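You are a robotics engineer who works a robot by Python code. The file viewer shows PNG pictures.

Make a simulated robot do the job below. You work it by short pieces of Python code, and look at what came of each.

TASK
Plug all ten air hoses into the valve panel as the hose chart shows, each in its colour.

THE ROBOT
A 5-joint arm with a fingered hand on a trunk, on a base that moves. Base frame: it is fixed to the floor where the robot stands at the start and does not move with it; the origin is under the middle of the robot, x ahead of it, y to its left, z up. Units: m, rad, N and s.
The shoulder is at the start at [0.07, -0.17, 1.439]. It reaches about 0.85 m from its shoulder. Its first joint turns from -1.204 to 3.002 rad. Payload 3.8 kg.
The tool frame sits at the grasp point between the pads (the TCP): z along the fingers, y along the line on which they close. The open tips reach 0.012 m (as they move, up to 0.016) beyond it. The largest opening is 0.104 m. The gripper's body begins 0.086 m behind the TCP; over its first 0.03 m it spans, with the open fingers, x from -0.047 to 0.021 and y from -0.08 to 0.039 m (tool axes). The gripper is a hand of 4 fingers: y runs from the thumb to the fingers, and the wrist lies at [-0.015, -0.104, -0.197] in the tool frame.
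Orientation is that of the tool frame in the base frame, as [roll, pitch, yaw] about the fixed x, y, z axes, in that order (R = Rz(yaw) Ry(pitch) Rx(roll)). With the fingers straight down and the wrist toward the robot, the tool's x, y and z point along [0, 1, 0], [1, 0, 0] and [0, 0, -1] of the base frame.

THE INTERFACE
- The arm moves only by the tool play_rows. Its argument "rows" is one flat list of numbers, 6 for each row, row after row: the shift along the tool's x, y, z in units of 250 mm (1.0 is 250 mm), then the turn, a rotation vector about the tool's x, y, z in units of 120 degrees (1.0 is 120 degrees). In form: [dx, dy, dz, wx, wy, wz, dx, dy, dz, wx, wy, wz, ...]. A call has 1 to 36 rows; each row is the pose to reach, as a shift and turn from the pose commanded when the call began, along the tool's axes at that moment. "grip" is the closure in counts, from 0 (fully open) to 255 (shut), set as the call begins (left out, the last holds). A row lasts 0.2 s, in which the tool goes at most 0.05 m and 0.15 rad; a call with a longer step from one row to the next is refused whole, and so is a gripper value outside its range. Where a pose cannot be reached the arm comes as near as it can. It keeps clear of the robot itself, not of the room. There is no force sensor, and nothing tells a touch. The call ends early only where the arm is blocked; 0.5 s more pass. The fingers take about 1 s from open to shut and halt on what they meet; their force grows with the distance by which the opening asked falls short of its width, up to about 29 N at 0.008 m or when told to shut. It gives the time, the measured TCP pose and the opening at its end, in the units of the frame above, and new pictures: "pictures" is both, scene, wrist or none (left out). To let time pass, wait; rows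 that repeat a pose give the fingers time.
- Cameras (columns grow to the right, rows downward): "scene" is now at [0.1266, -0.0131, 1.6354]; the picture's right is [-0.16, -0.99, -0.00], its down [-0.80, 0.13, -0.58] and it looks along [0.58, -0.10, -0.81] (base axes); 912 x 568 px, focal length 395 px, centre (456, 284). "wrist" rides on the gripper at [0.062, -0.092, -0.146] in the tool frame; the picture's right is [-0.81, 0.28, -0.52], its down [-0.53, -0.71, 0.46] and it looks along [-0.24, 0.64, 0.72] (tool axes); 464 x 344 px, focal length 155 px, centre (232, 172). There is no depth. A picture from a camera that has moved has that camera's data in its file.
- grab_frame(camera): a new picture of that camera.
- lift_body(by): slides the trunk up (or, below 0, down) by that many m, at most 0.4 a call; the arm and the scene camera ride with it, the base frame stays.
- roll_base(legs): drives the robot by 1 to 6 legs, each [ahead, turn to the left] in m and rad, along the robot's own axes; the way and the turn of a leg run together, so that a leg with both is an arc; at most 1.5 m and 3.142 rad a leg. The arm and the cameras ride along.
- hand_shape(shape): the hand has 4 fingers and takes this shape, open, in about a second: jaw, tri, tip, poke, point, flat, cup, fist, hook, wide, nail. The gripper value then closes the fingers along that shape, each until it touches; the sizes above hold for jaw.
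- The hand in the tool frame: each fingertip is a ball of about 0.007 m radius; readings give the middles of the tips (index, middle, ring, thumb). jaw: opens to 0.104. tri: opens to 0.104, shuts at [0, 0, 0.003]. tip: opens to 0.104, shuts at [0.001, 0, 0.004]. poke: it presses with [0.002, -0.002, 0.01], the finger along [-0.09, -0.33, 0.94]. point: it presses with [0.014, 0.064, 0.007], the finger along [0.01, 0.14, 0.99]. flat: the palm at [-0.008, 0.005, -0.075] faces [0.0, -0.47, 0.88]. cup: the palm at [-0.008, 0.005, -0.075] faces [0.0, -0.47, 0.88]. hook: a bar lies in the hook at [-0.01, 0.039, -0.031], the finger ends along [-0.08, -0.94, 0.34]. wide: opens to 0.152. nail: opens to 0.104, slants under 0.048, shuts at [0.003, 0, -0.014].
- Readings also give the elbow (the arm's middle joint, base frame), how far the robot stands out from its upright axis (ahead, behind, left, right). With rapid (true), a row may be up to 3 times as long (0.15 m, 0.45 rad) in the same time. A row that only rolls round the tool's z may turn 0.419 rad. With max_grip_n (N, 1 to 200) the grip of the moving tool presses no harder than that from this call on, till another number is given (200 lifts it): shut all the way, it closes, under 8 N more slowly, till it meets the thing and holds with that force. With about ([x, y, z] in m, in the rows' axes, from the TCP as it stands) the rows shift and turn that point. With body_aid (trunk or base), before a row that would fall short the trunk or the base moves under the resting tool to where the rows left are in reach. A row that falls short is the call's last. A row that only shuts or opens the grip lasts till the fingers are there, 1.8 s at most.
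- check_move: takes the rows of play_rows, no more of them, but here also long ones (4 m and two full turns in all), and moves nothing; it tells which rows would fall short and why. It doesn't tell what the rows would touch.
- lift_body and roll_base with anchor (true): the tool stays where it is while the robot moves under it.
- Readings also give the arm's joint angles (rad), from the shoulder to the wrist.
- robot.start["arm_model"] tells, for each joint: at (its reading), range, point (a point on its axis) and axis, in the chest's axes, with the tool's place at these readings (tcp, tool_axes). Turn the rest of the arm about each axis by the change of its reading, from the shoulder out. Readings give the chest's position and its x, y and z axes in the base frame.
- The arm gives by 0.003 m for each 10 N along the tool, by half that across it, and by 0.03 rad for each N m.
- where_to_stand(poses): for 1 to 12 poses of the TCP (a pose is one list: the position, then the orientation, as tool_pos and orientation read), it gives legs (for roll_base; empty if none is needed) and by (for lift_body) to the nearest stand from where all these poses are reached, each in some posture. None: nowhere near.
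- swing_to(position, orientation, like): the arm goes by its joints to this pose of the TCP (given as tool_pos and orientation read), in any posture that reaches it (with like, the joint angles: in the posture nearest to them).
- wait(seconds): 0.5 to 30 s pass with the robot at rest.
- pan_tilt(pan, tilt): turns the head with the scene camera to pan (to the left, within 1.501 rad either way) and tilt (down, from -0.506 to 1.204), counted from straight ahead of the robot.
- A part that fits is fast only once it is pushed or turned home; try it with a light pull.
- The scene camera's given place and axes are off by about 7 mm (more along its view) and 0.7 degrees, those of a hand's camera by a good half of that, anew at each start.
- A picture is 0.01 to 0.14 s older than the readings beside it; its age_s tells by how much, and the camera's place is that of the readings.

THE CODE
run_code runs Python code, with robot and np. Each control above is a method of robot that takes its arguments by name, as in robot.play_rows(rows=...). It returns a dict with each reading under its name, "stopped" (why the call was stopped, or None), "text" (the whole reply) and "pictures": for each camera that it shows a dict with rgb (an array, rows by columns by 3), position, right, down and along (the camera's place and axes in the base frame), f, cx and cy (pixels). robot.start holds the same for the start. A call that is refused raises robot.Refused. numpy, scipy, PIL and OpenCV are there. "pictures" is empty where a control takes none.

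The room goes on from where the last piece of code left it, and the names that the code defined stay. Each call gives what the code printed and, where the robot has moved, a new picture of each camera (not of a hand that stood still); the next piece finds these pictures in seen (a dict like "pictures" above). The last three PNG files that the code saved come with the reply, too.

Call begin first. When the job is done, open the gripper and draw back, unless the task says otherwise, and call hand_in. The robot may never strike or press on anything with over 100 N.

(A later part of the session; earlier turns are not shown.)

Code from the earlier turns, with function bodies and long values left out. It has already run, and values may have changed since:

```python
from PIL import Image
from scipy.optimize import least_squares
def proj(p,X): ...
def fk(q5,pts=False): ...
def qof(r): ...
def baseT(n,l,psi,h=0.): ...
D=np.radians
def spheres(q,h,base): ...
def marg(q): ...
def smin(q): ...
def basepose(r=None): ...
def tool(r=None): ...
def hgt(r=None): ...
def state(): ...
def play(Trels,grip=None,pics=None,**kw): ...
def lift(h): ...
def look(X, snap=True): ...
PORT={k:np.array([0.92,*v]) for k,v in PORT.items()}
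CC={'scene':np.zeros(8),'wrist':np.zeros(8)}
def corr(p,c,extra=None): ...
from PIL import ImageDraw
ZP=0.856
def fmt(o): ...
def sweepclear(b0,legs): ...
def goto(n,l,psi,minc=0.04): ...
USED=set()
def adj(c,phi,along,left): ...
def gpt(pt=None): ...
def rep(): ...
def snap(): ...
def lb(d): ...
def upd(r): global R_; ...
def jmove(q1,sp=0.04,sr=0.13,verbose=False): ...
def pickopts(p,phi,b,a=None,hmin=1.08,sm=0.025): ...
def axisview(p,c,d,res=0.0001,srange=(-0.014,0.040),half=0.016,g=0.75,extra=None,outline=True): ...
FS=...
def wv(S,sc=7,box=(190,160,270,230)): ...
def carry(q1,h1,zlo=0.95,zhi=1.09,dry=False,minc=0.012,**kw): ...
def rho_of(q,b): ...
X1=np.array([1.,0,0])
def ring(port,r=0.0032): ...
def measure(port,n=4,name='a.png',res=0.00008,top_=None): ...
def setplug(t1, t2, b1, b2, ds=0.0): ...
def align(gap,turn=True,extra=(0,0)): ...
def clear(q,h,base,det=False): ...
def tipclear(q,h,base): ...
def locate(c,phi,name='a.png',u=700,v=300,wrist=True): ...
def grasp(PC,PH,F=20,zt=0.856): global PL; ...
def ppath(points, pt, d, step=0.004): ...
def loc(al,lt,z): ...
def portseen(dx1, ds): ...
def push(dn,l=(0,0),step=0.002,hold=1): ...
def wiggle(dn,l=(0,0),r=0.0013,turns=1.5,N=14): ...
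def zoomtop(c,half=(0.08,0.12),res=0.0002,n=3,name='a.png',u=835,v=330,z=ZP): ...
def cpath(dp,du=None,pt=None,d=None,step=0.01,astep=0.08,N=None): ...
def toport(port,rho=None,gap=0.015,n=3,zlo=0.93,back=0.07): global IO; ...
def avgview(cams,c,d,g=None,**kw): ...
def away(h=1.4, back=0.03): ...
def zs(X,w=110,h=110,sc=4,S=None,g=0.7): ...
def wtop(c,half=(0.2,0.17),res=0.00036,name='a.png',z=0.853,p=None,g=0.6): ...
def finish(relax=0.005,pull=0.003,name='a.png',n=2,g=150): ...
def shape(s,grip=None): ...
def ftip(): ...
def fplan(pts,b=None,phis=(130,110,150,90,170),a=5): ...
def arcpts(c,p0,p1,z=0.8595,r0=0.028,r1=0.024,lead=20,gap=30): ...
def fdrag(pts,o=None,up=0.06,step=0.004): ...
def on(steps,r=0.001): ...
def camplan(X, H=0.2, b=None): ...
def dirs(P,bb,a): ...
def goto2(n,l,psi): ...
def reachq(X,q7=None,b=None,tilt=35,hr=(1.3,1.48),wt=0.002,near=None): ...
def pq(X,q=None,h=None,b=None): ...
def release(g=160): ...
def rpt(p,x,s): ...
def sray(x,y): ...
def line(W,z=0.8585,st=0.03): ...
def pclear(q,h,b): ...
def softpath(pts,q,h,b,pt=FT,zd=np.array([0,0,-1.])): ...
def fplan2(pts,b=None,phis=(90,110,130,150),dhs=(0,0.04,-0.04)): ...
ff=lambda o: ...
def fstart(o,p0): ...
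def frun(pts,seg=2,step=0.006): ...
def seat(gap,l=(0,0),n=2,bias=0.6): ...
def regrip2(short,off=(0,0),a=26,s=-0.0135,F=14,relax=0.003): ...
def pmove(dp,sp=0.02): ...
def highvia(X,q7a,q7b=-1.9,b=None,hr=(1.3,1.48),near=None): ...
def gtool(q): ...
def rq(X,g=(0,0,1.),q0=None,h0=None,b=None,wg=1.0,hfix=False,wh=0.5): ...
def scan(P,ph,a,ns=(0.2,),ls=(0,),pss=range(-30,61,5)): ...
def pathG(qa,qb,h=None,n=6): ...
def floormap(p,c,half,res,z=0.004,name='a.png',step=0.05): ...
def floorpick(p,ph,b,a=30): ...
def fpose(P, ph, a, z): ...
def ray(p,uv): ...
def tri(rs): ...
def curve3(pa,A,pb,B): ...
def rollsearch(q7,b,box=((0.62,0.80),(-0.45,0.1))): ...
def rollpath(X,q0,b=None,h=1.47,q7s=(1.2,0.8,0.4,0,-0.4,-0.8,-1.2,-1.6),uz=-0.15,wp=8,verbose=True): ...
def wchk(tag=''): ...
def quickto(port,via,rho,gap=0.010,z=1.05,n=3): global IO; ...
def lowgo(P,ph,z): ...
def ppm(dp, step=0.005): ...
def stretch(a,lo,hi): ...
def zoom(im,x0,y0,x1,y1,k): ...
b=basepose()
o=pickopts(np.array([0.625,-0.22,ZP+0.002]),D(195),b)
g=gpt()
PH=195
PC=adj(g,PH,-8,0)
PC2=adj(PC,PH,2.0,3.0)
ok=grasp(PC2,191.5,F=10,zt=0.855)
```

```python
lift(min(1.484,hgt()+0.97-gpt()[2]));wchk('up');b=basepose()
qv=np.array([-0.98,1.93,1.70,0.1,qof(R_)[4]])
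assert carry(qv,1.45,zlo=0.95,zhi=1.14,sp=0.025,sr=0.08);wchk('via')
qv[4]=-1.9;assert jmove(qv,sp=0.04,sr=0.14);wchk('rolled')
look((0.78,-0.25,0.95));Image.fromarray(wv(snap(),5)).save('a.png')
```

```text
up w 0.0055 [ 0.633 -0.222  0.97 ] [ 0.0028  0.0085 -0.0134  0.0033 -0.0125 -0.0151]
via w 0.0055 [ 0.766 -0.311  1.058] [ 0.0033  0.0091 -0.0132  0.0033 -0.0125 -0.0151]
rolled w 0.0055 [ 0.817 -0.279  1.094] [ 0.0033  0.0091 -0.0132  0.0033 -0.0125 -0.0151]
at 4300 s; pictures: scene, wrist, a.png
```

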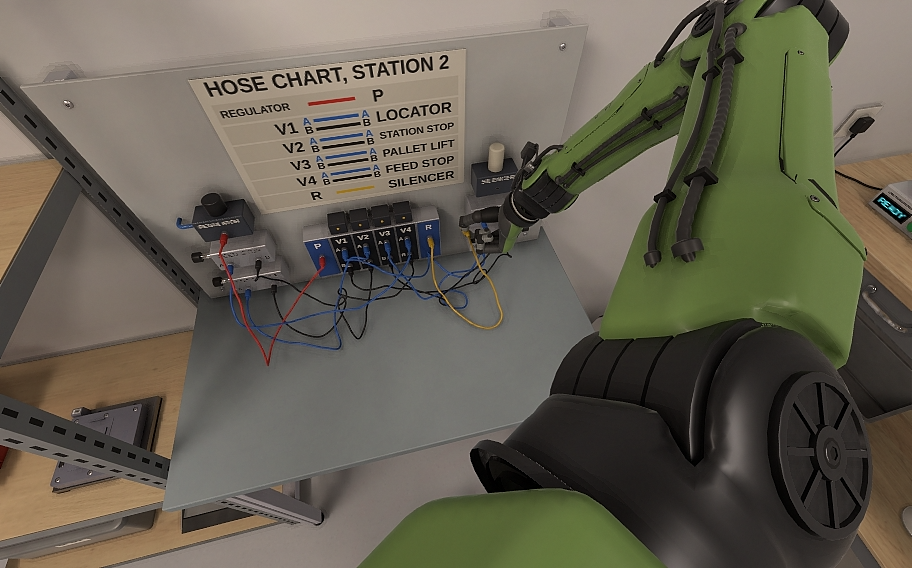

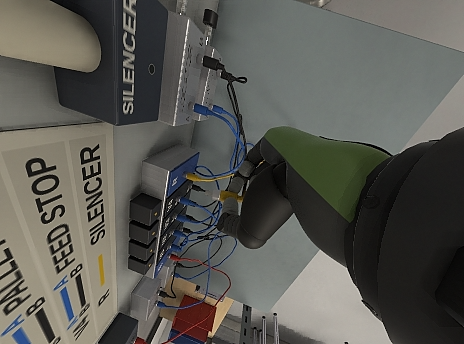

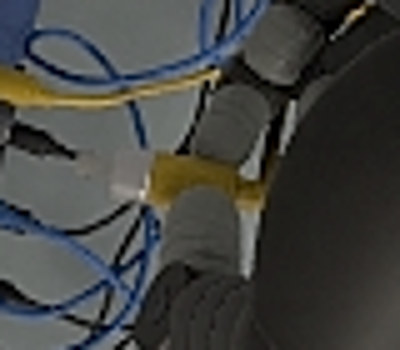

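```python
toport('SIL',85,gap=0.010,n=3,zlo=1.04,back=0.055);print(clear(qof(R_),hgt(),basepose(),True),qof(R_))
```

```text
rho=85 q=[-0.73  1.77  1.18  0.83 -1.82] h=1.329 c=0.024 fc=0.029 vis=10.205 m=0.426 s=0.084
rho 97
tip gap 10.4 mm; port at x1 -0.6 x2 -0.8; dir [ 1.     -0.0013 -0.0025] e [-0.4145 -0.9101] [-0.8355  0.5495] reg shift [1.1 0.2 1.5] w 0.0055
(0.0489, 'sil', 7) [-0.625  1.607  1.187  0.929 -1.841]
at 4310 s; pictures: scene, wrist, a.png
```

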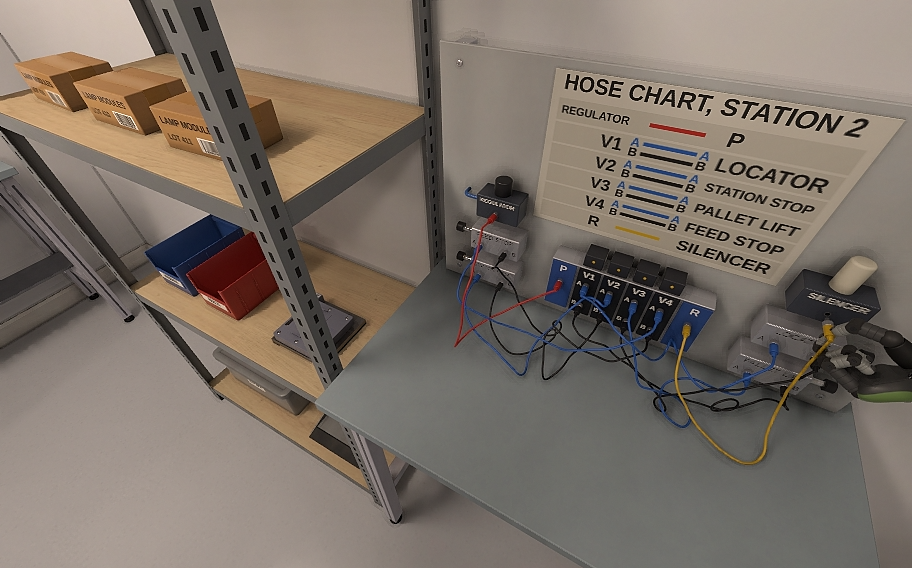

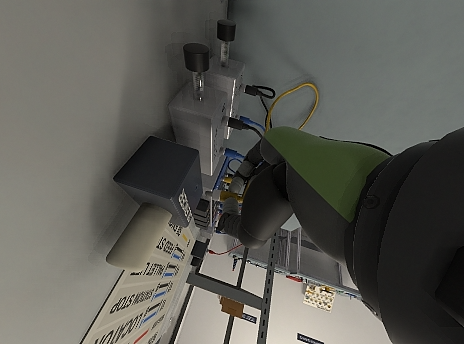

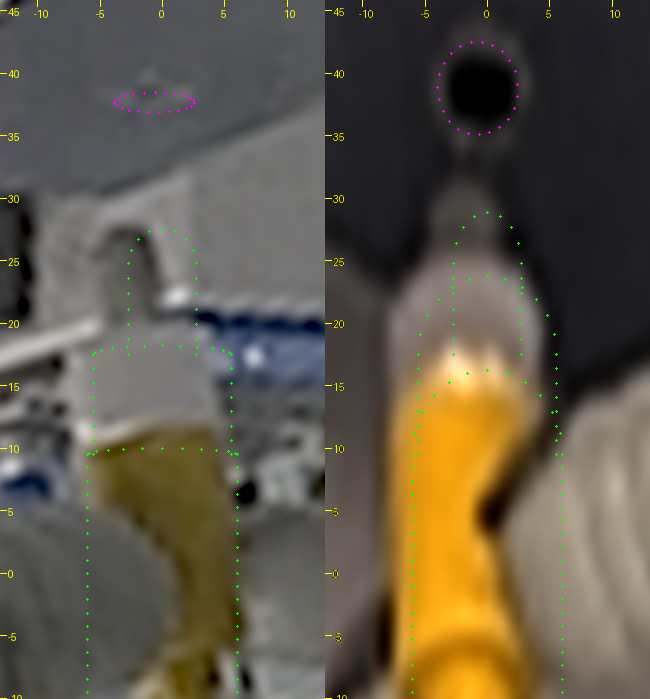

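```python
setplug(-2.9,-1.7,-0.6,-1.7,1.1);portseen(0,0.4);align(0.003);play([np.eye(4)],grip=255,max_grip_n=13);measure('SIL',2);print(clear(qof(R_),hgt(),basepose(),True),rho_of(qof(R_),basepose()))
```

```text
plug in hand [ 0.0041 -0.0016 -0.0091] a 28.3 b -5.1
move [ 6.7 -2.1 -1.5]
tip gap 3.2 mm; port at x1 -1.7 x2 1.1; dir [1.     0.0013 0.0013] e [-0.406  -0.9139] [-0.8378  0.546 ] reg shift [ 0.2 -0.5 -0.4] w 0.0058
(0.0433, 'sil', 7) 97.4044403830726
at 4313 s; pictures: scene, wrist, a.png
```

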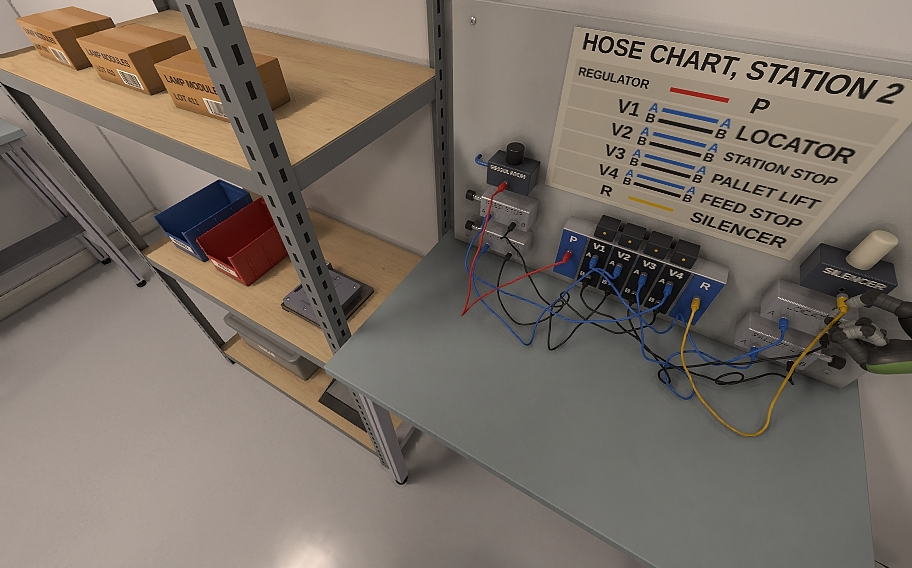

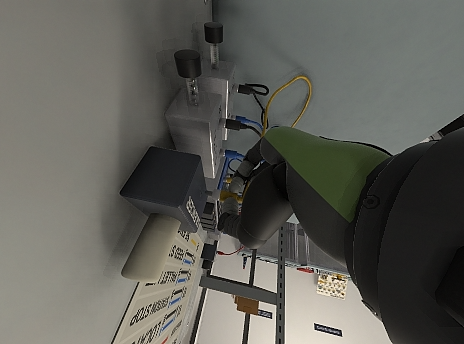

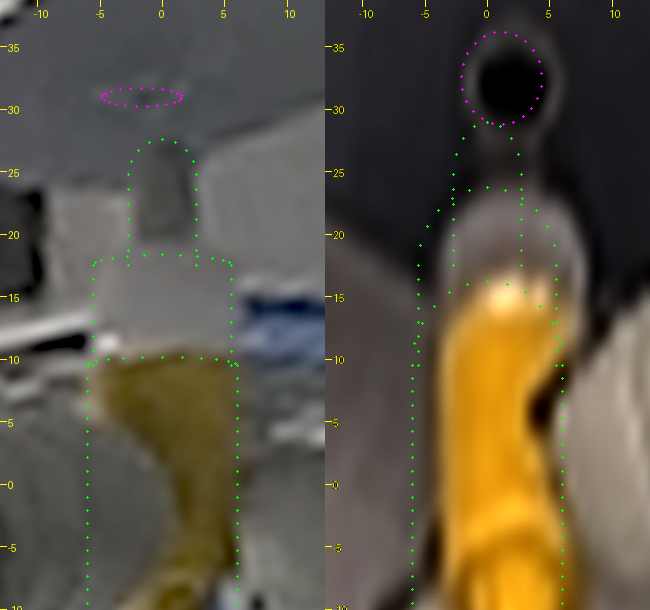

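```python
seat(0.0034,(-1.9,-0.1),3,bias=0.3);print(R_['width'])
```

```text
push 3.9 -> tip [1.3 1.8 0.1] w 0.0058
wiggle 3.5 -> tip [5.2 1.7 0.1] w 0.0049
wiggle 3.0 -> tip [6.2 1.8 0.5] w 0.0049
wiggle 3.0 -> tip [8.8 1.1 0.9] w 0.005
(0.0309, 'sil', 7) rho 92
0.005
at 4327 s; pictures: scene, wrist, a.png
```

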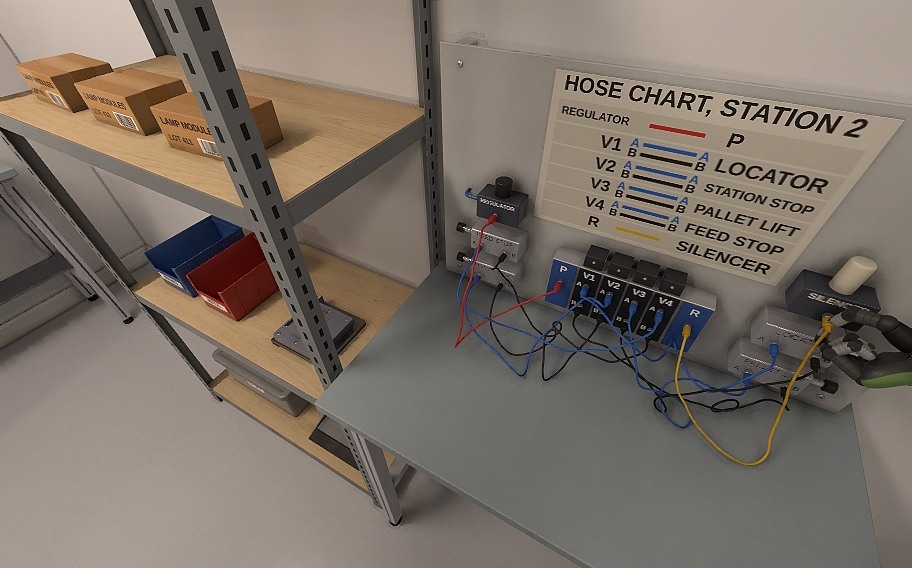

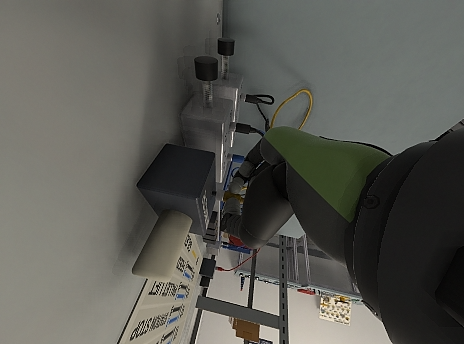

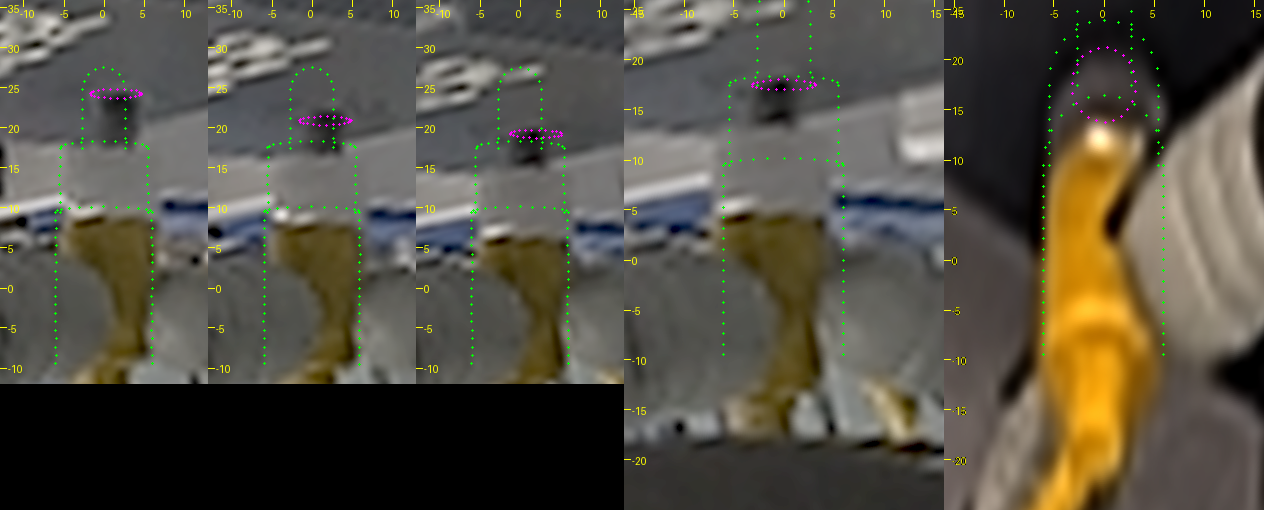

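```python
play([np.eye(4)],grip=255,max_grip_n=20);on([(2.5,(1.4,0.4)),(3,(0,0)),(2.5,(0,0))]);print(R_['width'])
```

```text
wiggle 2.5 -> tip [7.6 0.2 1.5] w 0.0047
wiggle 3.0 -> tip [11.5  1.   0.2] w 0.0047
wiggle 2.5 -> tip [14.3  0.7  1. ] w 0.005
(0.0256, 'sil', 7) rho 88
0.005
at 4340 s; pictures: scene, wrist, a.png
```

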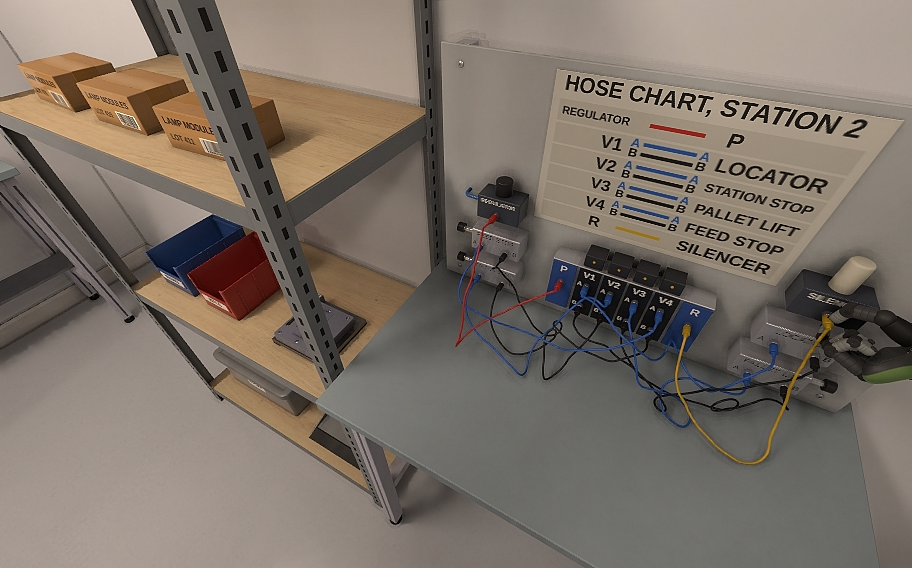

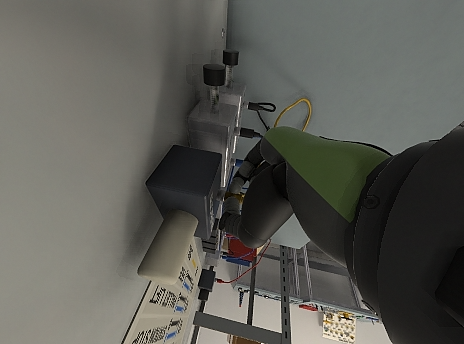

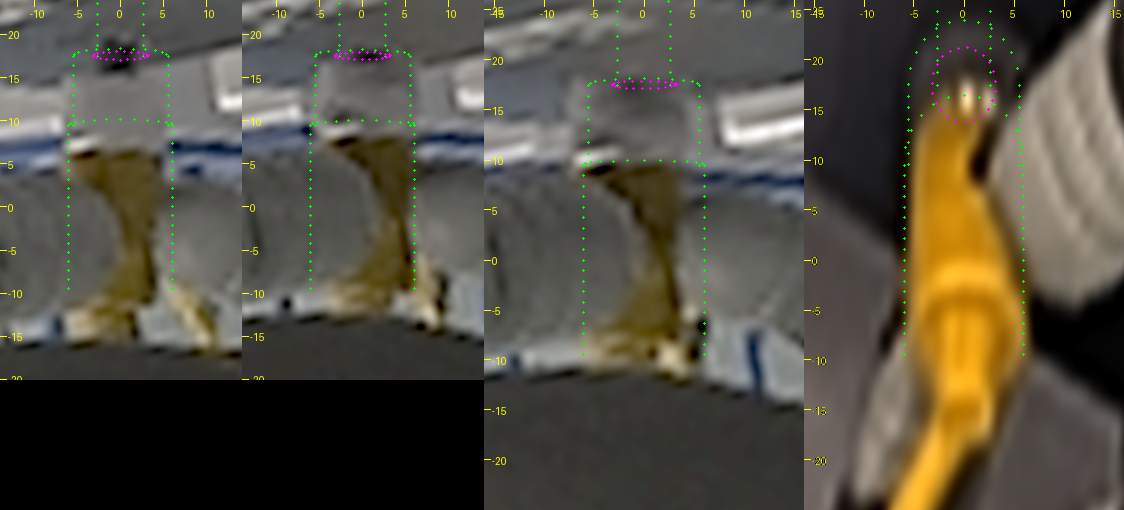

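```python
on([(2.0,(0.8,0))]);a=np.array(Image.open('a.png'));Image.fromarray(a).save('b.png');finish(0.005,g=170);print(len(USED))
```

```text
wiggle 2.0 -> tip [14.7 -0.7  0.2] w 0.0053
(0.0245, 'sil', 7) rho 87
push -5.0 -> tip [14.4 -1.2 -0.4] w 0.0044
push -3.0 -> tip [13.7 -2.9 -0.8] w 0.0036
push -1.0 -> tip [13.3 -2.9 -0.7] w 0.0036
push 2.1 -> tip [15.4 -4.3 -0.8] w 0.0037
20
at 4357 s; pictures: scene, wrist, b.png, a.png
```

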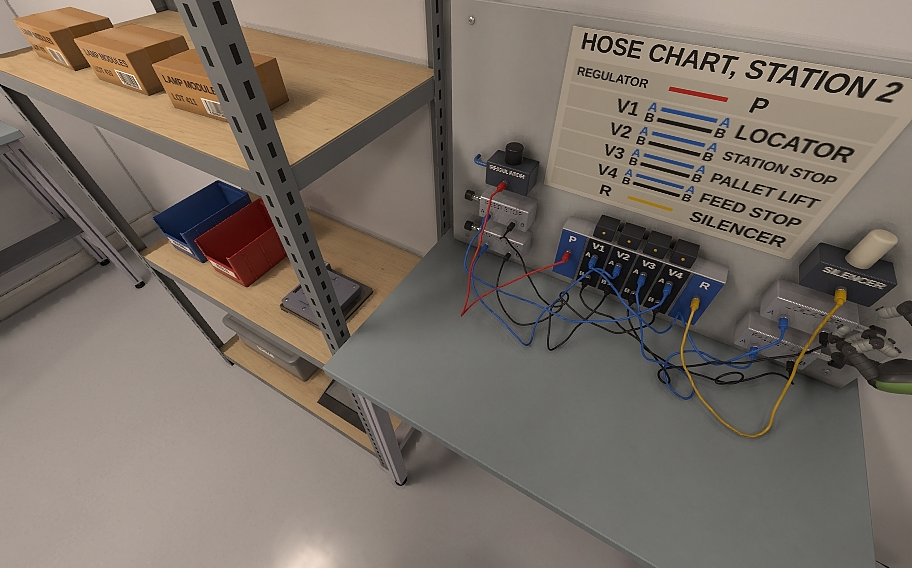

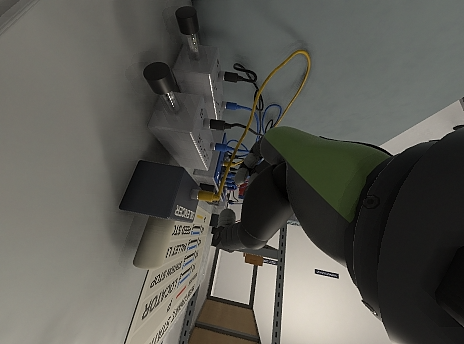

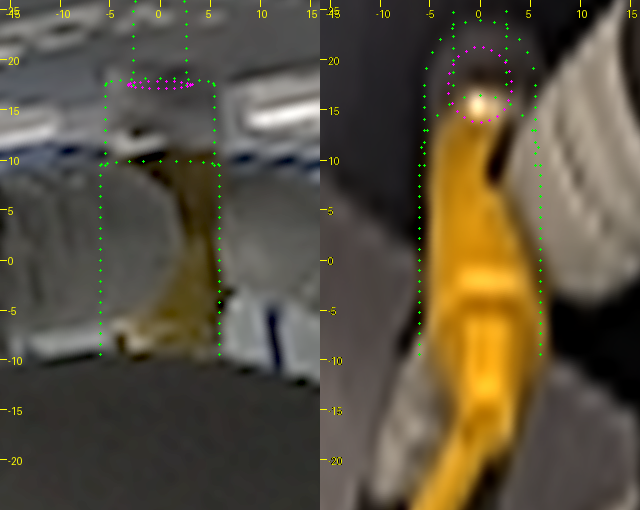

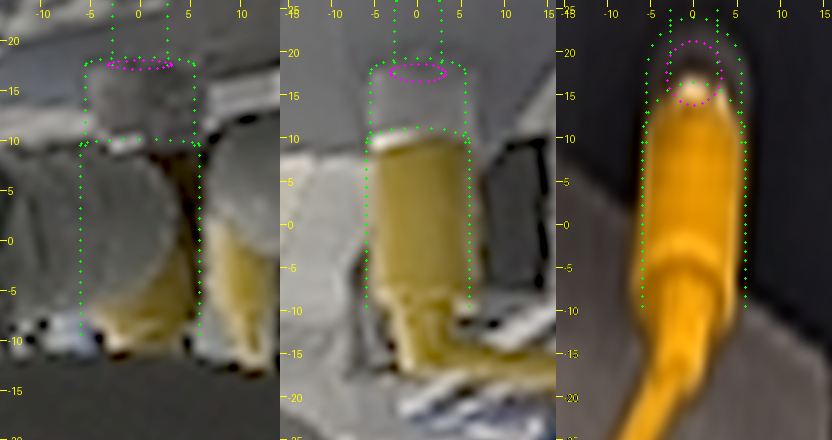

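```python
pmove([-0.03,0,0.01]);pmove([-0.03,0,0.0]);play([np.eye(4)],grip=210);state()
print({k:np.round(v,4) for k,v in PORT.items()})
```

```text
t=4361 base n 0.192 l -0.149 psi 30.7 h 1.329 q [-0.562  1.445  1.042  1.431 -1.698] tcp [ 0.805  -0.3829  1.1079] w 0.0187 out [0.412, 0.272, 0.309, 0.73]
{'REG': array([0.9151, 0.1689, 1.0973]), 'SIL': array([ 0.9158, -0.3704,  1.0972]), 'P': array([0.9152, 0.0181, 0.9875]), 'R': array([ 0.9157, -0.2197,  0.9873]), 'FA': array([0.9147, 0.1969, 1.0127]), 'FB': array([0.9148, 0.1409, 1.0126]), 'SA': array([0.9146, 0.1969, 0.9278]), 'SB': array([0.9147, 0.141 , 0.9278]), 'LA': array([ 0.9159, -0.3425,  1.0122]), 'LB': array([ 0.916 , -0.3985,  1.0121]), 'PA': array([ 0.916 , -0.3425,  0.9273]), 'PB': array([ 0.916 , -0.3985,  0.9272]), 'V1A': array([ 0.9152, -0.0319,  0.9975]), 'V1B': array([ 0.9152, -0.0319,  0.9436]), 'V2A': array([ 0.9154, -0.0778,  0.9974]), 'V2B': array([ 0.9152, -0.0779,  0.9436]), 'V3A': array([ 0.9154, -0.1238,  0.9974]), 'V3B': array([ 0.9154, -0.1239,  0.9434]), 'V4A': array([ 0.9156, -0.1697,  0.9973]), 'V4B': array([ 0.9157, -0.1698,  0.9434])}
at 4361 s; pictures: scene, wrist
```

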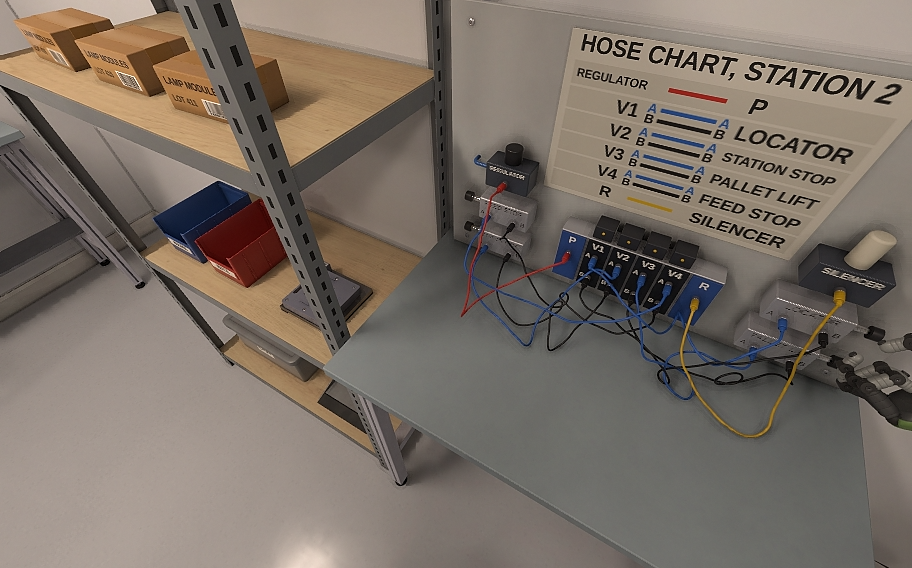

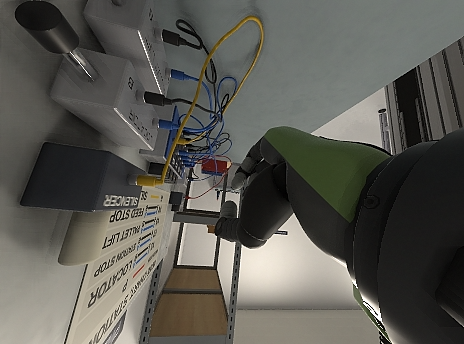

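```python
def sideviews(ports,name='a.png',S=None,res=0.00013,cam='wrist',g=0.6):
    S=S or snap();pw=corr(S[cam],CC[cam]);print('cam',np.round(pw['position'],3));ims=[]
    for k in ports:
        a=axisview(pw,PORT[k]-[0.0175,0,0],X1,res=res,srange=(-0.022,0.026),half=0.013,g=g,outline=False,extra=ring(k))[0]
        im=Image.fromarray(a);ImageDraw.Draw(im).text((80,350),k+' %.0f'%(np.linalg.norm(PORT[k]-pw['position'])*1e3),fill=(0,255,0));ims.append(np.array(im))
    o=np.hstack(ims)
    if name: Image.fromarray(o).save(name)
    return o
sideviews(['PB','PA','LB','LA','SIL','R']);
```

```text
cam [ 0.835 -0.557  1.114]
at 4361 s; pictures: a.png
```

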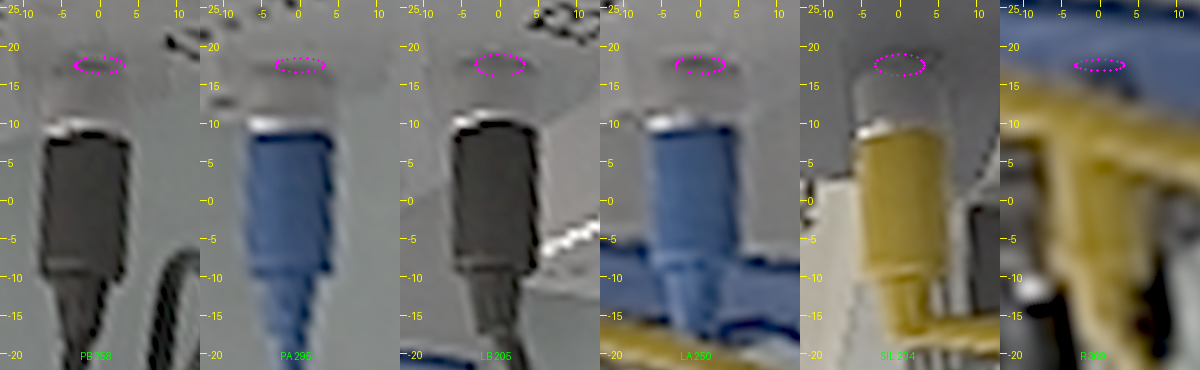

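```python
S=snap();pw=corr(S['wrist'],CC['wrist']);T=tool();Ti=np.linalg.inv(T)
CW=Ti[:3,:3]@pw['position']+Ti[:3,3];CR=Ti[:3,:3]@np.c_[pw['right'],pw['down'],pw['along']];print(CW,CR,pw.keys())
```

```text
[ 0.0576 -0.0881 -0.1415] [[-0.8094 -0.5306 -0.2516]
 [ 0.2692 -0.7161  0.644 ]
 [-0.5219  0.4536  0.7224]] dict_keys(['rgb', 'position', 'right', 'down', 'along', 'f', 'cx', 'cy'])
at 4361 s; pictures: none, as the robot has not moved
```

```python
HP=np.vstack([np.linspace([0.885,-0.37,1.097],[0.80,-0.36,0.9],8),np.linspace([0.885,0.169,1.097],[0.76,0.18,0.86],8),np.linspace([0.885,0.018,0.99],[0.76,0.18,0.86],6)])
def allsph(q,h,b):
    T=baseT(*b,h)@fk(q);P=np.c_[FS[:,:3]@T[:3,:3].T+T[:3,3],FS[:,3]];return np.vstack([spheres(q,h,b),P])
def hoseclear(q,h,b):
    S=allsph(q,h,b);d1=(np.linalg.norm(S[:,None,:3]-HP[None],axis=2)-S[:,3:4]).min()
    m=S[:,0]+S[:,3]>0.74;d2=(S[m,2]-S[m,3]).min()-1.02 if m.any() else 1
    return min(d1,d2)
def allclear(q,h,b): return min(clear(q,h,b),tipclear(q,h,b),hoseclear(q,h,b))
def camat(q,h,b):
    T=baseT(*b,h)@fk(q);R=T[:3,:3]@CR
    return dict(position=T[:3,:3]@CW+T[:3,3],right=R[:,0],down=R[:,1],along=R[:,2],f=155,cx=232,cy=172)
def campose(Xc,ports,b=None,starts=None,uv=(130,150)):
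    b=b or basepose();out=[];P=np.array([PORT[k]-[0.015,0,0] for k in ports])
    def f(x):
        q=x[:5];h=x[5];c=camat(q,h,b);z=(P-c['position'])@c['along'];U=proj(c,P) if z.min()>0.01 else np.full((len(P),2),1e3)
        return np.r_[(c['position']-Xc)*[40,15,15],np.maximum(0,U[:,0]-205)*0.03,np.maximum(0,25-U[:,0])*0.03,np.maximum(0,25-U[:,1])*0.03,np.maximum(0,U[:,1]-320)*0.03,(U.mean(0)-uv)*0.002,15*max(0,0.2-marg(q)),15*max(0,0.07-smin(q)),80*max(0,0.035-allclear(q,h,b))]
    for s0 in starts or [np.r_[qof(R_),1.4],[-0.9,2.0,1.6,0.2,-1.9,1.44],[-0.7,2.0,1.6,0.5,-2.3,1.4],[-0.5,1.8,1.5,0.6,-1.5,1.4]]:
        s=least_squares(f,s0,bounds=([-4]*5+[1.1],[4]*5+[1.48]),max_nfev=80);out.append((s.cost,s.x))
    c,x=min(out,key=lambda o:o[0]);q=x[:5];h=x[5];cm=camat(q,h,b)
    print('cost %.2f'%c,np.round(q,2),'h %.3f'%h,'cam',np.round(cm['position'],3),'clear %.3f'%allclear(q,h,b),'tcp',np.round((baseT(*b,h)@fk(q))[:3,3],3),np.round(proj(cm,P)).tolist())
    return q,h
C1=campose(np.array([0.875,-0.22,1.12]),['V4A','V4B','V3A','V3B','R'])
C2=campose(np.array([0.875,-0.12,1.12]),['V1A','V1B','V2A','V2B','P'])
print(allclear(qof(R_),hgt(),basepose()))
```

```text
cost 0.34 [-0.85  2.37  1.47  1.24 -1.28] h 1.286 cam [ 0.875 -0.248  1.163] clear 0.034 tcp [ 0.749 -0.158  1.079] [[25.0, 107.0], [41.0, 84.0], [24.0, 160.0], [38.0, 129.0], [31.0, 25.0]]
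cost 1.53 [-0.81  2.39  1.49  1.23 -1.84] h 1.269 cam [ 0.868 -0.205  1.191] clear 0.033 tcp [ 0.735 -0.144  1.091] [[42.0, 92.0], [73.0, 77.0], [69.0, 64.0], [97.0, 54.0], [24.0, 113.0]]
0.025511666932368504
at 4361 s; pictures: none, as the robot has not moved
```

```python
def safego(q1,h1,hs=(1.48,1.46,1.44,1.42,1.40),minc=0.02,sp=0.015,sr=0.05):
    q0=qof(R_);h0=hgt();b=basepose();q1=np.array(q1);c0=min(minc,allclear(q0,h0,b)-0.002)
    for hh in hs:
        c=min([allclear(q0,x,b) for x in np.linspace(h0,hh,8)]+[allclear(q0+(q1-q0)*t,hh,b) for t in np.linspace(0,1,25)]+[allclear(q1,x,b) for x in np.linspace(hh,h1,8)])
        if c>c0: break
    else: print('no path',c);return False
    print('via h',hh,'c %.3f'%c);lift(hh)
    if not jmove(q1,sp=sp,sr=sr): return False
    lift(h1);state();return True
if safego(*C1):
    S=snap();a=sideviews(['R','V4A','V3A','V2A','V1A','P'],None,S);b_=sideviews(['R','V4B','V3B','V2B','V1B','P'],None,S,g=0.45);Image.fromarray(np.vstack([a,b_])).save('a.png')
```

```text
via h 1.48 c 0.026
t=4371 base n 0.190 l -0.150 psi 30.7 h 1.285 q [-0.852  2.372  1.473  1.243 -1.286] tcp [ 0.7487 -0.1587  1.0794] w 0.0186 out [0.567, 0.272, 0.309, 0.506]
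cam [ 0.878 -0.249  1.163]
cam [ 0.878 -0.249  1.163]
at 4371 s; pictures: scene, wrist, a.png
```

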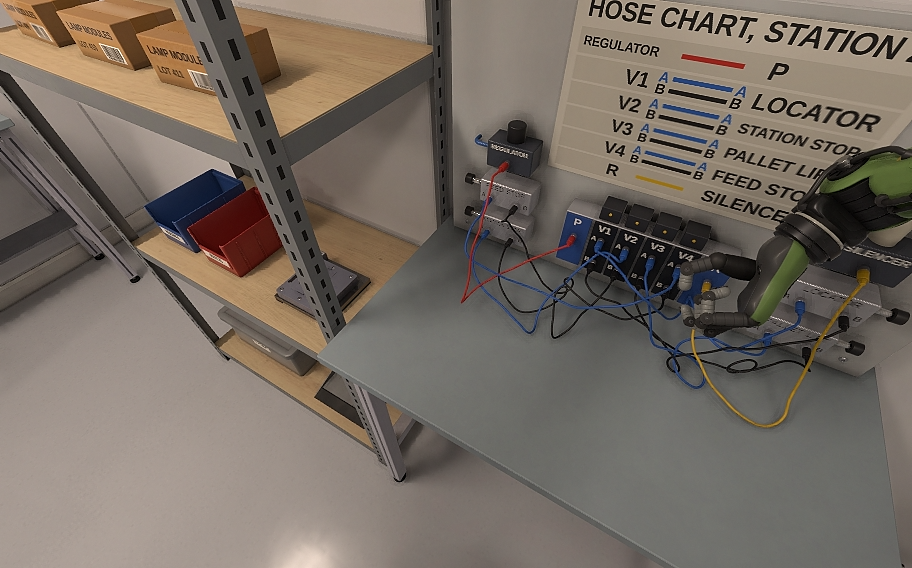

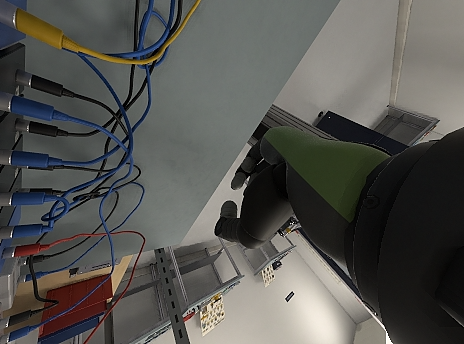

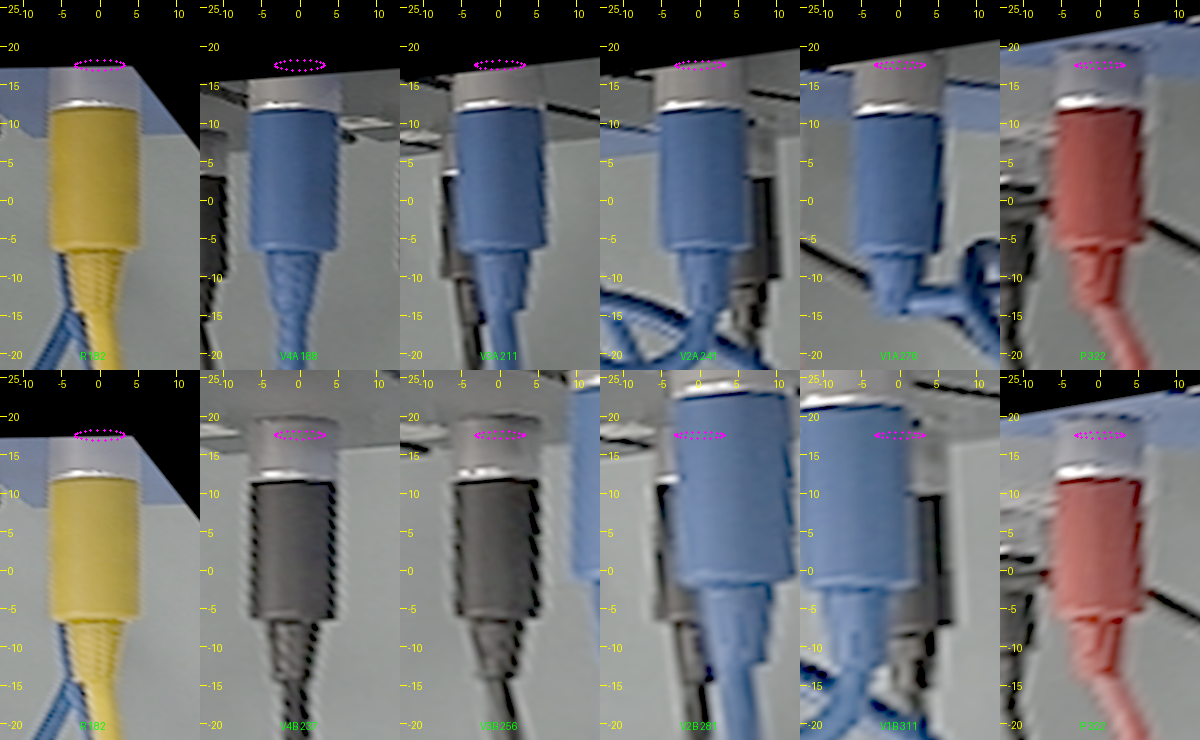

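```python
b=basepose()
for ps_ in (30.7,45,55):
    print(ps_);C=campose(np.array([0.87,-0.10,1.13]),['V1A','V1B','V2B','P'],b=(b[0],b[1],D(ps_)),starts=[np.r_[qof(R_),1.3],[-0.9,2.2,1.5,1.0,-1.6,1.3]])
for ps_ in (45,55,65,75):
    print(ps_,sweepclear(b,[[0,D(ps_)-b[2]]]))
```

```text
30.7
cost 1.76 [-0.8   2.39  1.5   1.22 -1.91] h 1.269 cam [ 0.862 -0.199  1.194] clear 0.033 tcp [ 0.729 -0.143  1.092] [[45.0, 71.0], [78.0, 61.0], [105.0, 40.0], [24.0, 92.0]]
45
cost 0.15 [-0.78  2.31  1.57  1.05 -0.87] h 1.285 cam [ 0.871 -0.112  1.161] clear 0.034 tcp [ 0.755 -0.014  1.072] [[24.0, 150.0], [35.0, 124.0], [25.0, 68.0], [38.0, 196.0]]
55
cost 0.01 [-0.57  1.92  1.64  0.38 -0.3 ] h 1.283 cam [ 0.87  -0.104  1.134] clear 0.035 tcp [0.876 0.063 1.079] [[112.0, 117.0], [95.0, 87.0], [25.0, 25.0], [151.0, 144.0]]
45 0.0480030052689155
55 0.048039559576562765
65 0.047980655408966635
75 0.04822227827893617
at 4371 s; pictures: none, as the robot has not moved
```

```python
def turnto(ps_):
    b=basepose();c=min(allclear(qof(R_),hgt(),(b[0],b[1],x)) for x in np.linspace(b[2],D(ps_),12));print('turn clear %.3f'%c);assert c>0.025
    return goto(b[0],b[1],ps_,minc=0.03)
lift(1.42);turnto(45)
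C=campose(np.array([0.87,-0.14,1.13]),['V1A','V1B','V2A','V2B','P'],starts=[np.r_[qof(R_),1.3],[-0.78,2.31,1.57,1.05,-0.87,1.285],[-0.6,2.0,1.64,0.4,-0.5,1.29]])
if safego(*C,hs=(1.42,1.46,1.38)):
    S=snap();a=sideviews(['V4A','V3A','V2A','V1A','P','SB'],None,S);b_=sideviews(['V4B','V3B','V2B','V1B','FB','SA'],None,S,g=0.45);Image.fromarray(np.vstack([a,b_])).save('a.png')
```

```text
turn clear 0.047
t=4375 base n 0.191 l -0.149 psi 45.2 h 1.417 q [-0.85   2.372  1.47   1.246 -1.286] tcp [ 0.7337 -0.018   1.2133] w 0.0186 out [0.567, 0.272, 0.309, 0.507]
cost 0.06 [-0.62  2.07  1.63  0.98 -0.91] h 1.265 cam [ 0.87  -0.151  1.145] clear 0.034 tcp [ 0.768 -0.019  1.085] [[51.0, 144.0], [53.0, 108.0], [25.0, 85.0], [33.0, 52.0], [68.0, 176.0]]
via h 1.42 c 0.034
t=4380 base n 0.191 l -0.150 psi 45.1 h 1.266 q [-0.616  2.068  1.635  0.979 -0.908] tcp [ 0.7676 -0.0205  1.0859] w 0.0186 out [0.525, 0.272, 0.309, 0.55]
cam [ 0.871 -0.153  1.146]
cam [ 0.871 -0.153  1.146]
at 4380 s; pictures: scene, wrist, a.png
```

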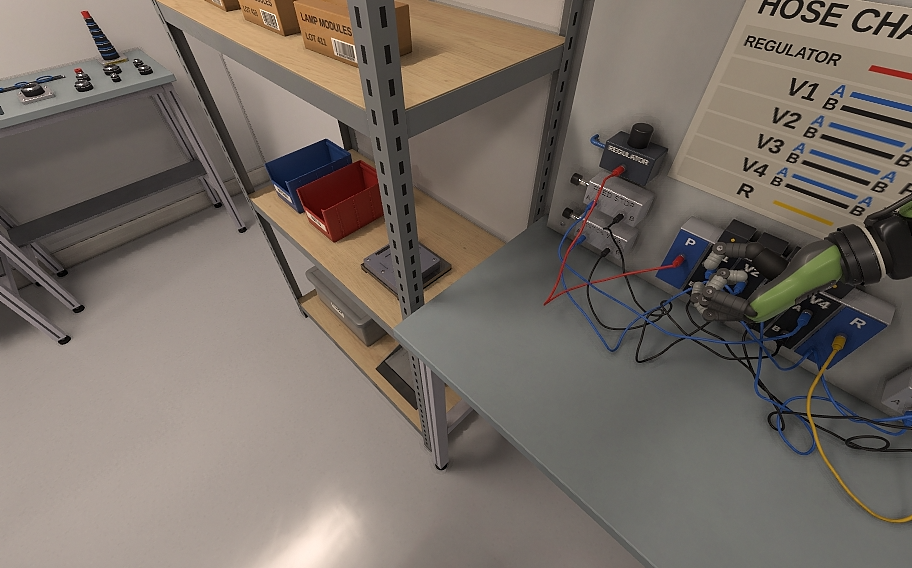

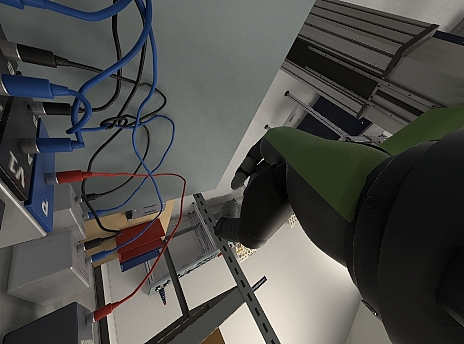

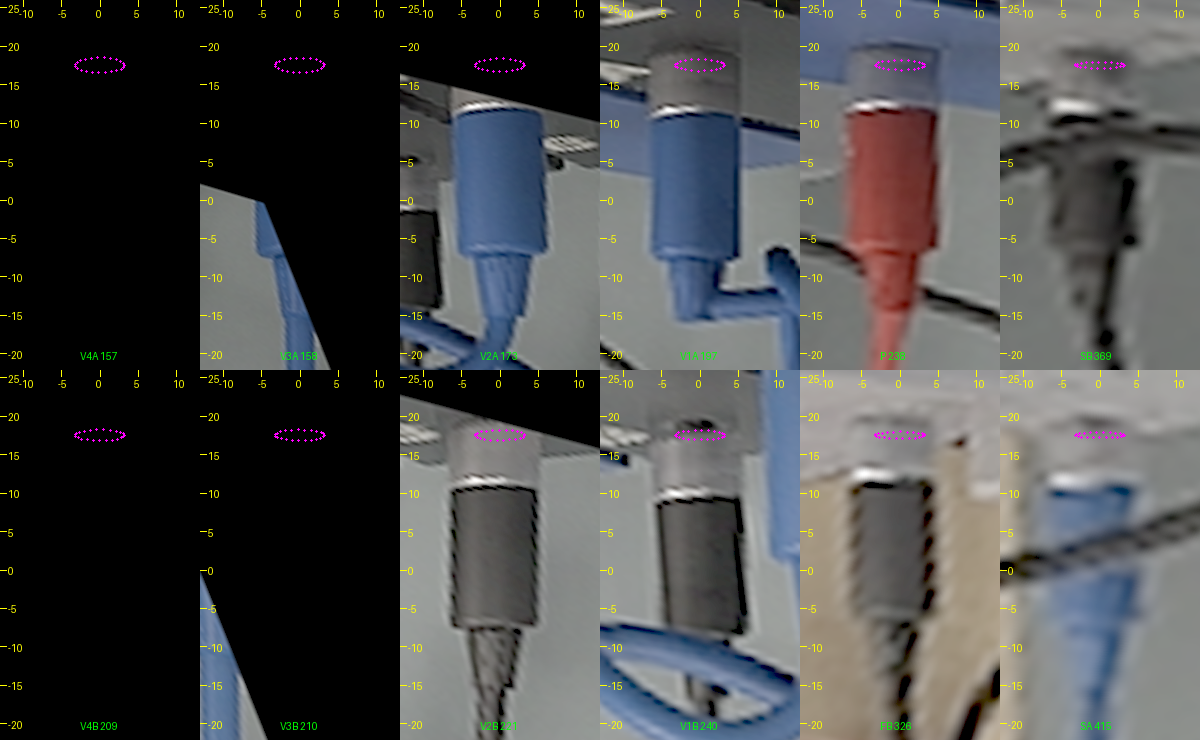

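```python
b=basepose()
for ps_ in (55,62,70,78):
    print(ps_);C=campose(np.array([0.87,0.06,1.13]),['FA','FB','SA','SB','REG'],b=(b[0],b[1],D(ps_)),starts=[np.r_[qof(R_),1.3],[-0.78,2.31,1.57,1.05,-0.87,1.285],[-0.6,2.0,1.64,0.4,-0.5,1.29]])
```

```text
55
cost 0.50 [-0.73  2.37  1.54  0.92 -0.85] h 1.263 cam [0.871 0.025 1.183] clear 0.033 tcp [0.762 0.114 1.076] [[65.0, 215.0], [69.0, 171.0], [83.0, 171.0], [88.0, 136.0], [24.0, 285.0]]
62
cost 0.13 [-0.46  1.96  1.64  0.75 -0.98] h 1.226 cam [0.869 0.037 1.15 ] clear 0.034 tcp [0.766 0.17  1.099] [[82.0, 129.0], [74.0, 76.0], [96.0, 77.0], [93.0, 25.0], [49.0, 201.0]]
70
cost 0.00 [-0.53  1.84  1.55  0.51 -0.52] h 1.280 cam [0.87 0.06 1.13] clear 0.035 tcp [0.818 0.223 1.086] [[120.0, 167.0], [79.0, 119.0], [101.0, 113.0], [63.0, 58.0], [135.0, 246.0]]
78
cost 0.00 [-0.66  1.59  1.41  0.55 -0.68] h 1.391 cam [0.87 0.06 1.13] clear 0.035 tcp [0.815 0.221 1.083] [[116.0, 177.0], [73.0, 132.0], [95.0, 124.0], [56.0, 72.0], [134.0, 258.0]]
at 4380 s; pictures: none, as the robot has not moved
```

```python
lift(1.42);turnto(70)
C=campose(np.array([0.87,0.06,1.13]),['FA','FB','SA','SB','REG'],starts=[[-0.53,1.84,1.55,0.51,-0.52,1.28]])
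if safego(C[0],C[1]+0.025,hs=(1.42,1.46,1.38)):
    S=snap();a=sideviews(['REG','FA','FB','SA','SB','P'],None,S);Image.fromarray(a).save('a.png')
```

```text
turn clear 0.065
t=4384 base n 0.191 l -0.151 psi 70.3 h 1.418 q [-0.616  2.066  1.637  0.979 -0.908] tcp [0.657  0.213  1.2389] w 0.0186 out [0.524, 0.272, 0.309, 0.551]
cost 0.00 [-0.54  1.83  1.55  0.51 -0.52] h 1.282 cam [0.87  0.061 1.13 ] clear 0.035 tcp [0.819 0.224 1.086] [[120.0, 167.0], [79.0, 119.0], [100.0, 113.0], [63.0, 57.0], [135.0, 246.0]]
via h 1.42 c 0.049
t=4390 base n 0.190 l -0.149 psi 70.3 h 1.310 q [-0.538  1.833  1.546  0.51  -0.522] tcp [0.8181 0.226  1.1142] w 0.0186 out [0.563, 0.272, 0.309, 0.604]
cam [0.871 0.061 1.158]
at 4390 s; pictures: scene, wrist, a.png
```

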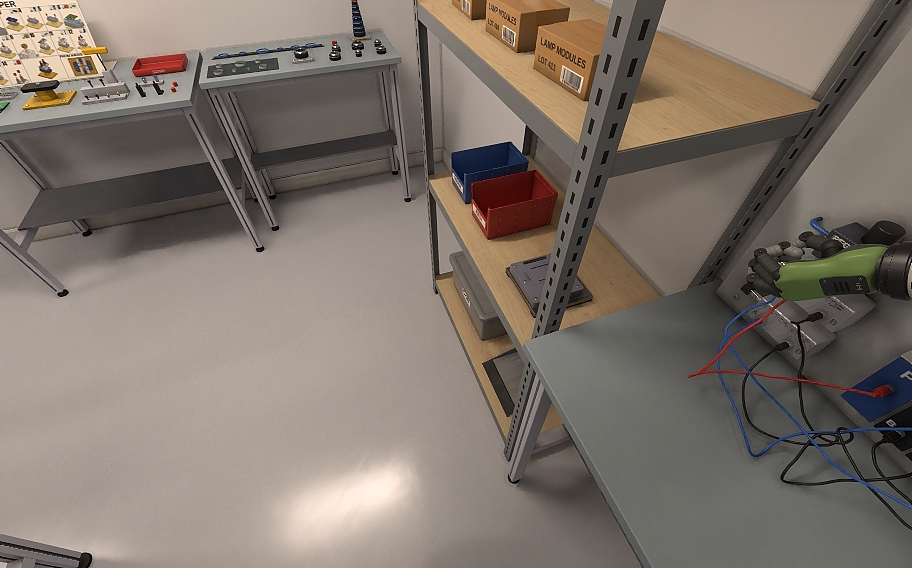

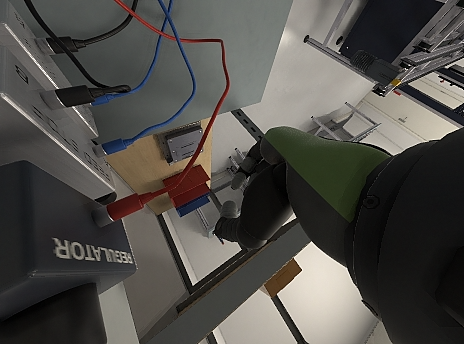

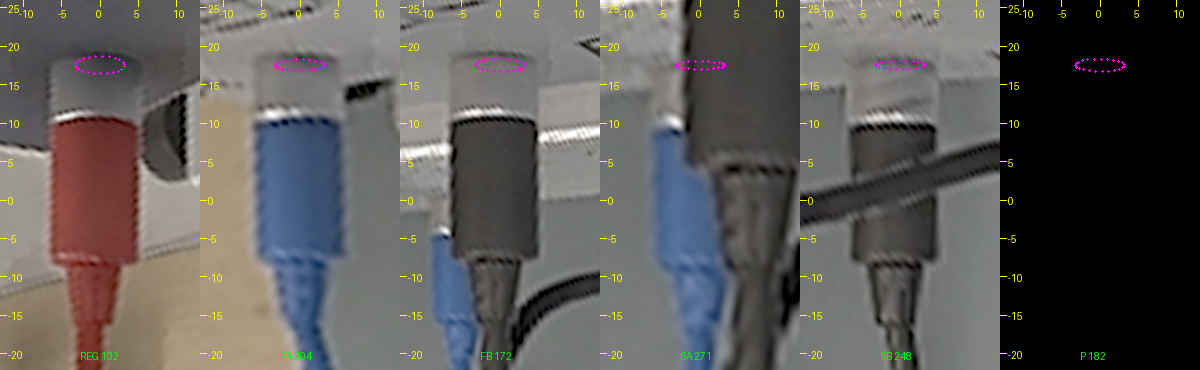

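```python
b=basepose()
for ps_,Xc in ((70.3,[0.903,0.09,1.15]),(70.3,[0.903,0.02,1.12]),(66,[0.903,0.09,1.15]),(74,[0.903,0.09,1.15])):
    C=campose(np.array(Xc),['FA','FB','SA','SB'],b=(b[0],b[1],D(ps_)),starts=[np.r_[qof(R_),hgt()]],uv=(100,120))
```

```text
cost 0.01 [-0.56  1.97  1.39  0.79 -0.66] h 1.247 cam [0.902 0.087 1.151] clear 0.035 tcp [0.819 0.23  1.091] [[131.0, 133.0], [120.0, 66.0], [122.0, 88.0], [112.0, 27.0]]
cost 0.25 [-0.49  1.75  1.46  0.59 -0.58] h 1.305 cam [0.894 0.045 1.148] clear 0.032 tcp [0.845 0.212 1.116] [[141.0, 142.0], [116.0, 97.0], [118.0, 94.0], [90.0, 42.0]]
cost 0.11 [-0.61  2.    1.46  0.81 -1.04] h 1.266 cam [0.901 0.067 1.169] clear 0.034 tcp [0.798 0.19  1.095] [[131.0, 128.0], [142.0, 78.0], [139.0, 89.0], [149.0, 45.0]]
cost 0.00 [-0.56  1.87  1.3   0.87 -0.43] h 1.277 cam [0.902 0.088 1.149] clear 0.035 tcp [0.826 0.24  1.101] [[111.0, 145.0], [74.0, 76.0], [85.0, 99.0], [49.0, 32.0]]
at 4390 s; pictures: none, as the robot has not moved
```

```python
C=campose(np.array([0.903,0.09,1.16]),['FA','FB','SA','SB'],starts=[np.r_[qof(R_),hgt()]],uv=(100,120))
if safego(C[0],C[1]+0.01,hs=(1.34,1.38,1.42)):
    S=snap();a=sideviews(['REG','FA','FB','SA','SB'],None,S,res=0.00011);Image.fromarray(a).save('a.png')
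```

```text
cost 0.00 [-0.65  2.02  1.37  0.79 -0.61] h 1.267 cam [0.902 0.089 1.16 ] clear 0.035 tcp [0.821 0.227 1.085] [[135.0, 145.0], [124.0, 84.0], [126.0, 105.0], [117.0, 53.0]]
via h 1.34 c 0.035
t=4394 base n 0.192 l -0.150 psi 70.3 h 1.278 q [-0.649  2.025  1.365  0.791 -0.616] tcp [0.822  0.2262 1.0956] w 0.0186 out [0.575, 0.272, 0.309, 0.628]
cam [0.906 0.086 1.171]
at 4394 s; pictures: scene, wrist, a.png
```

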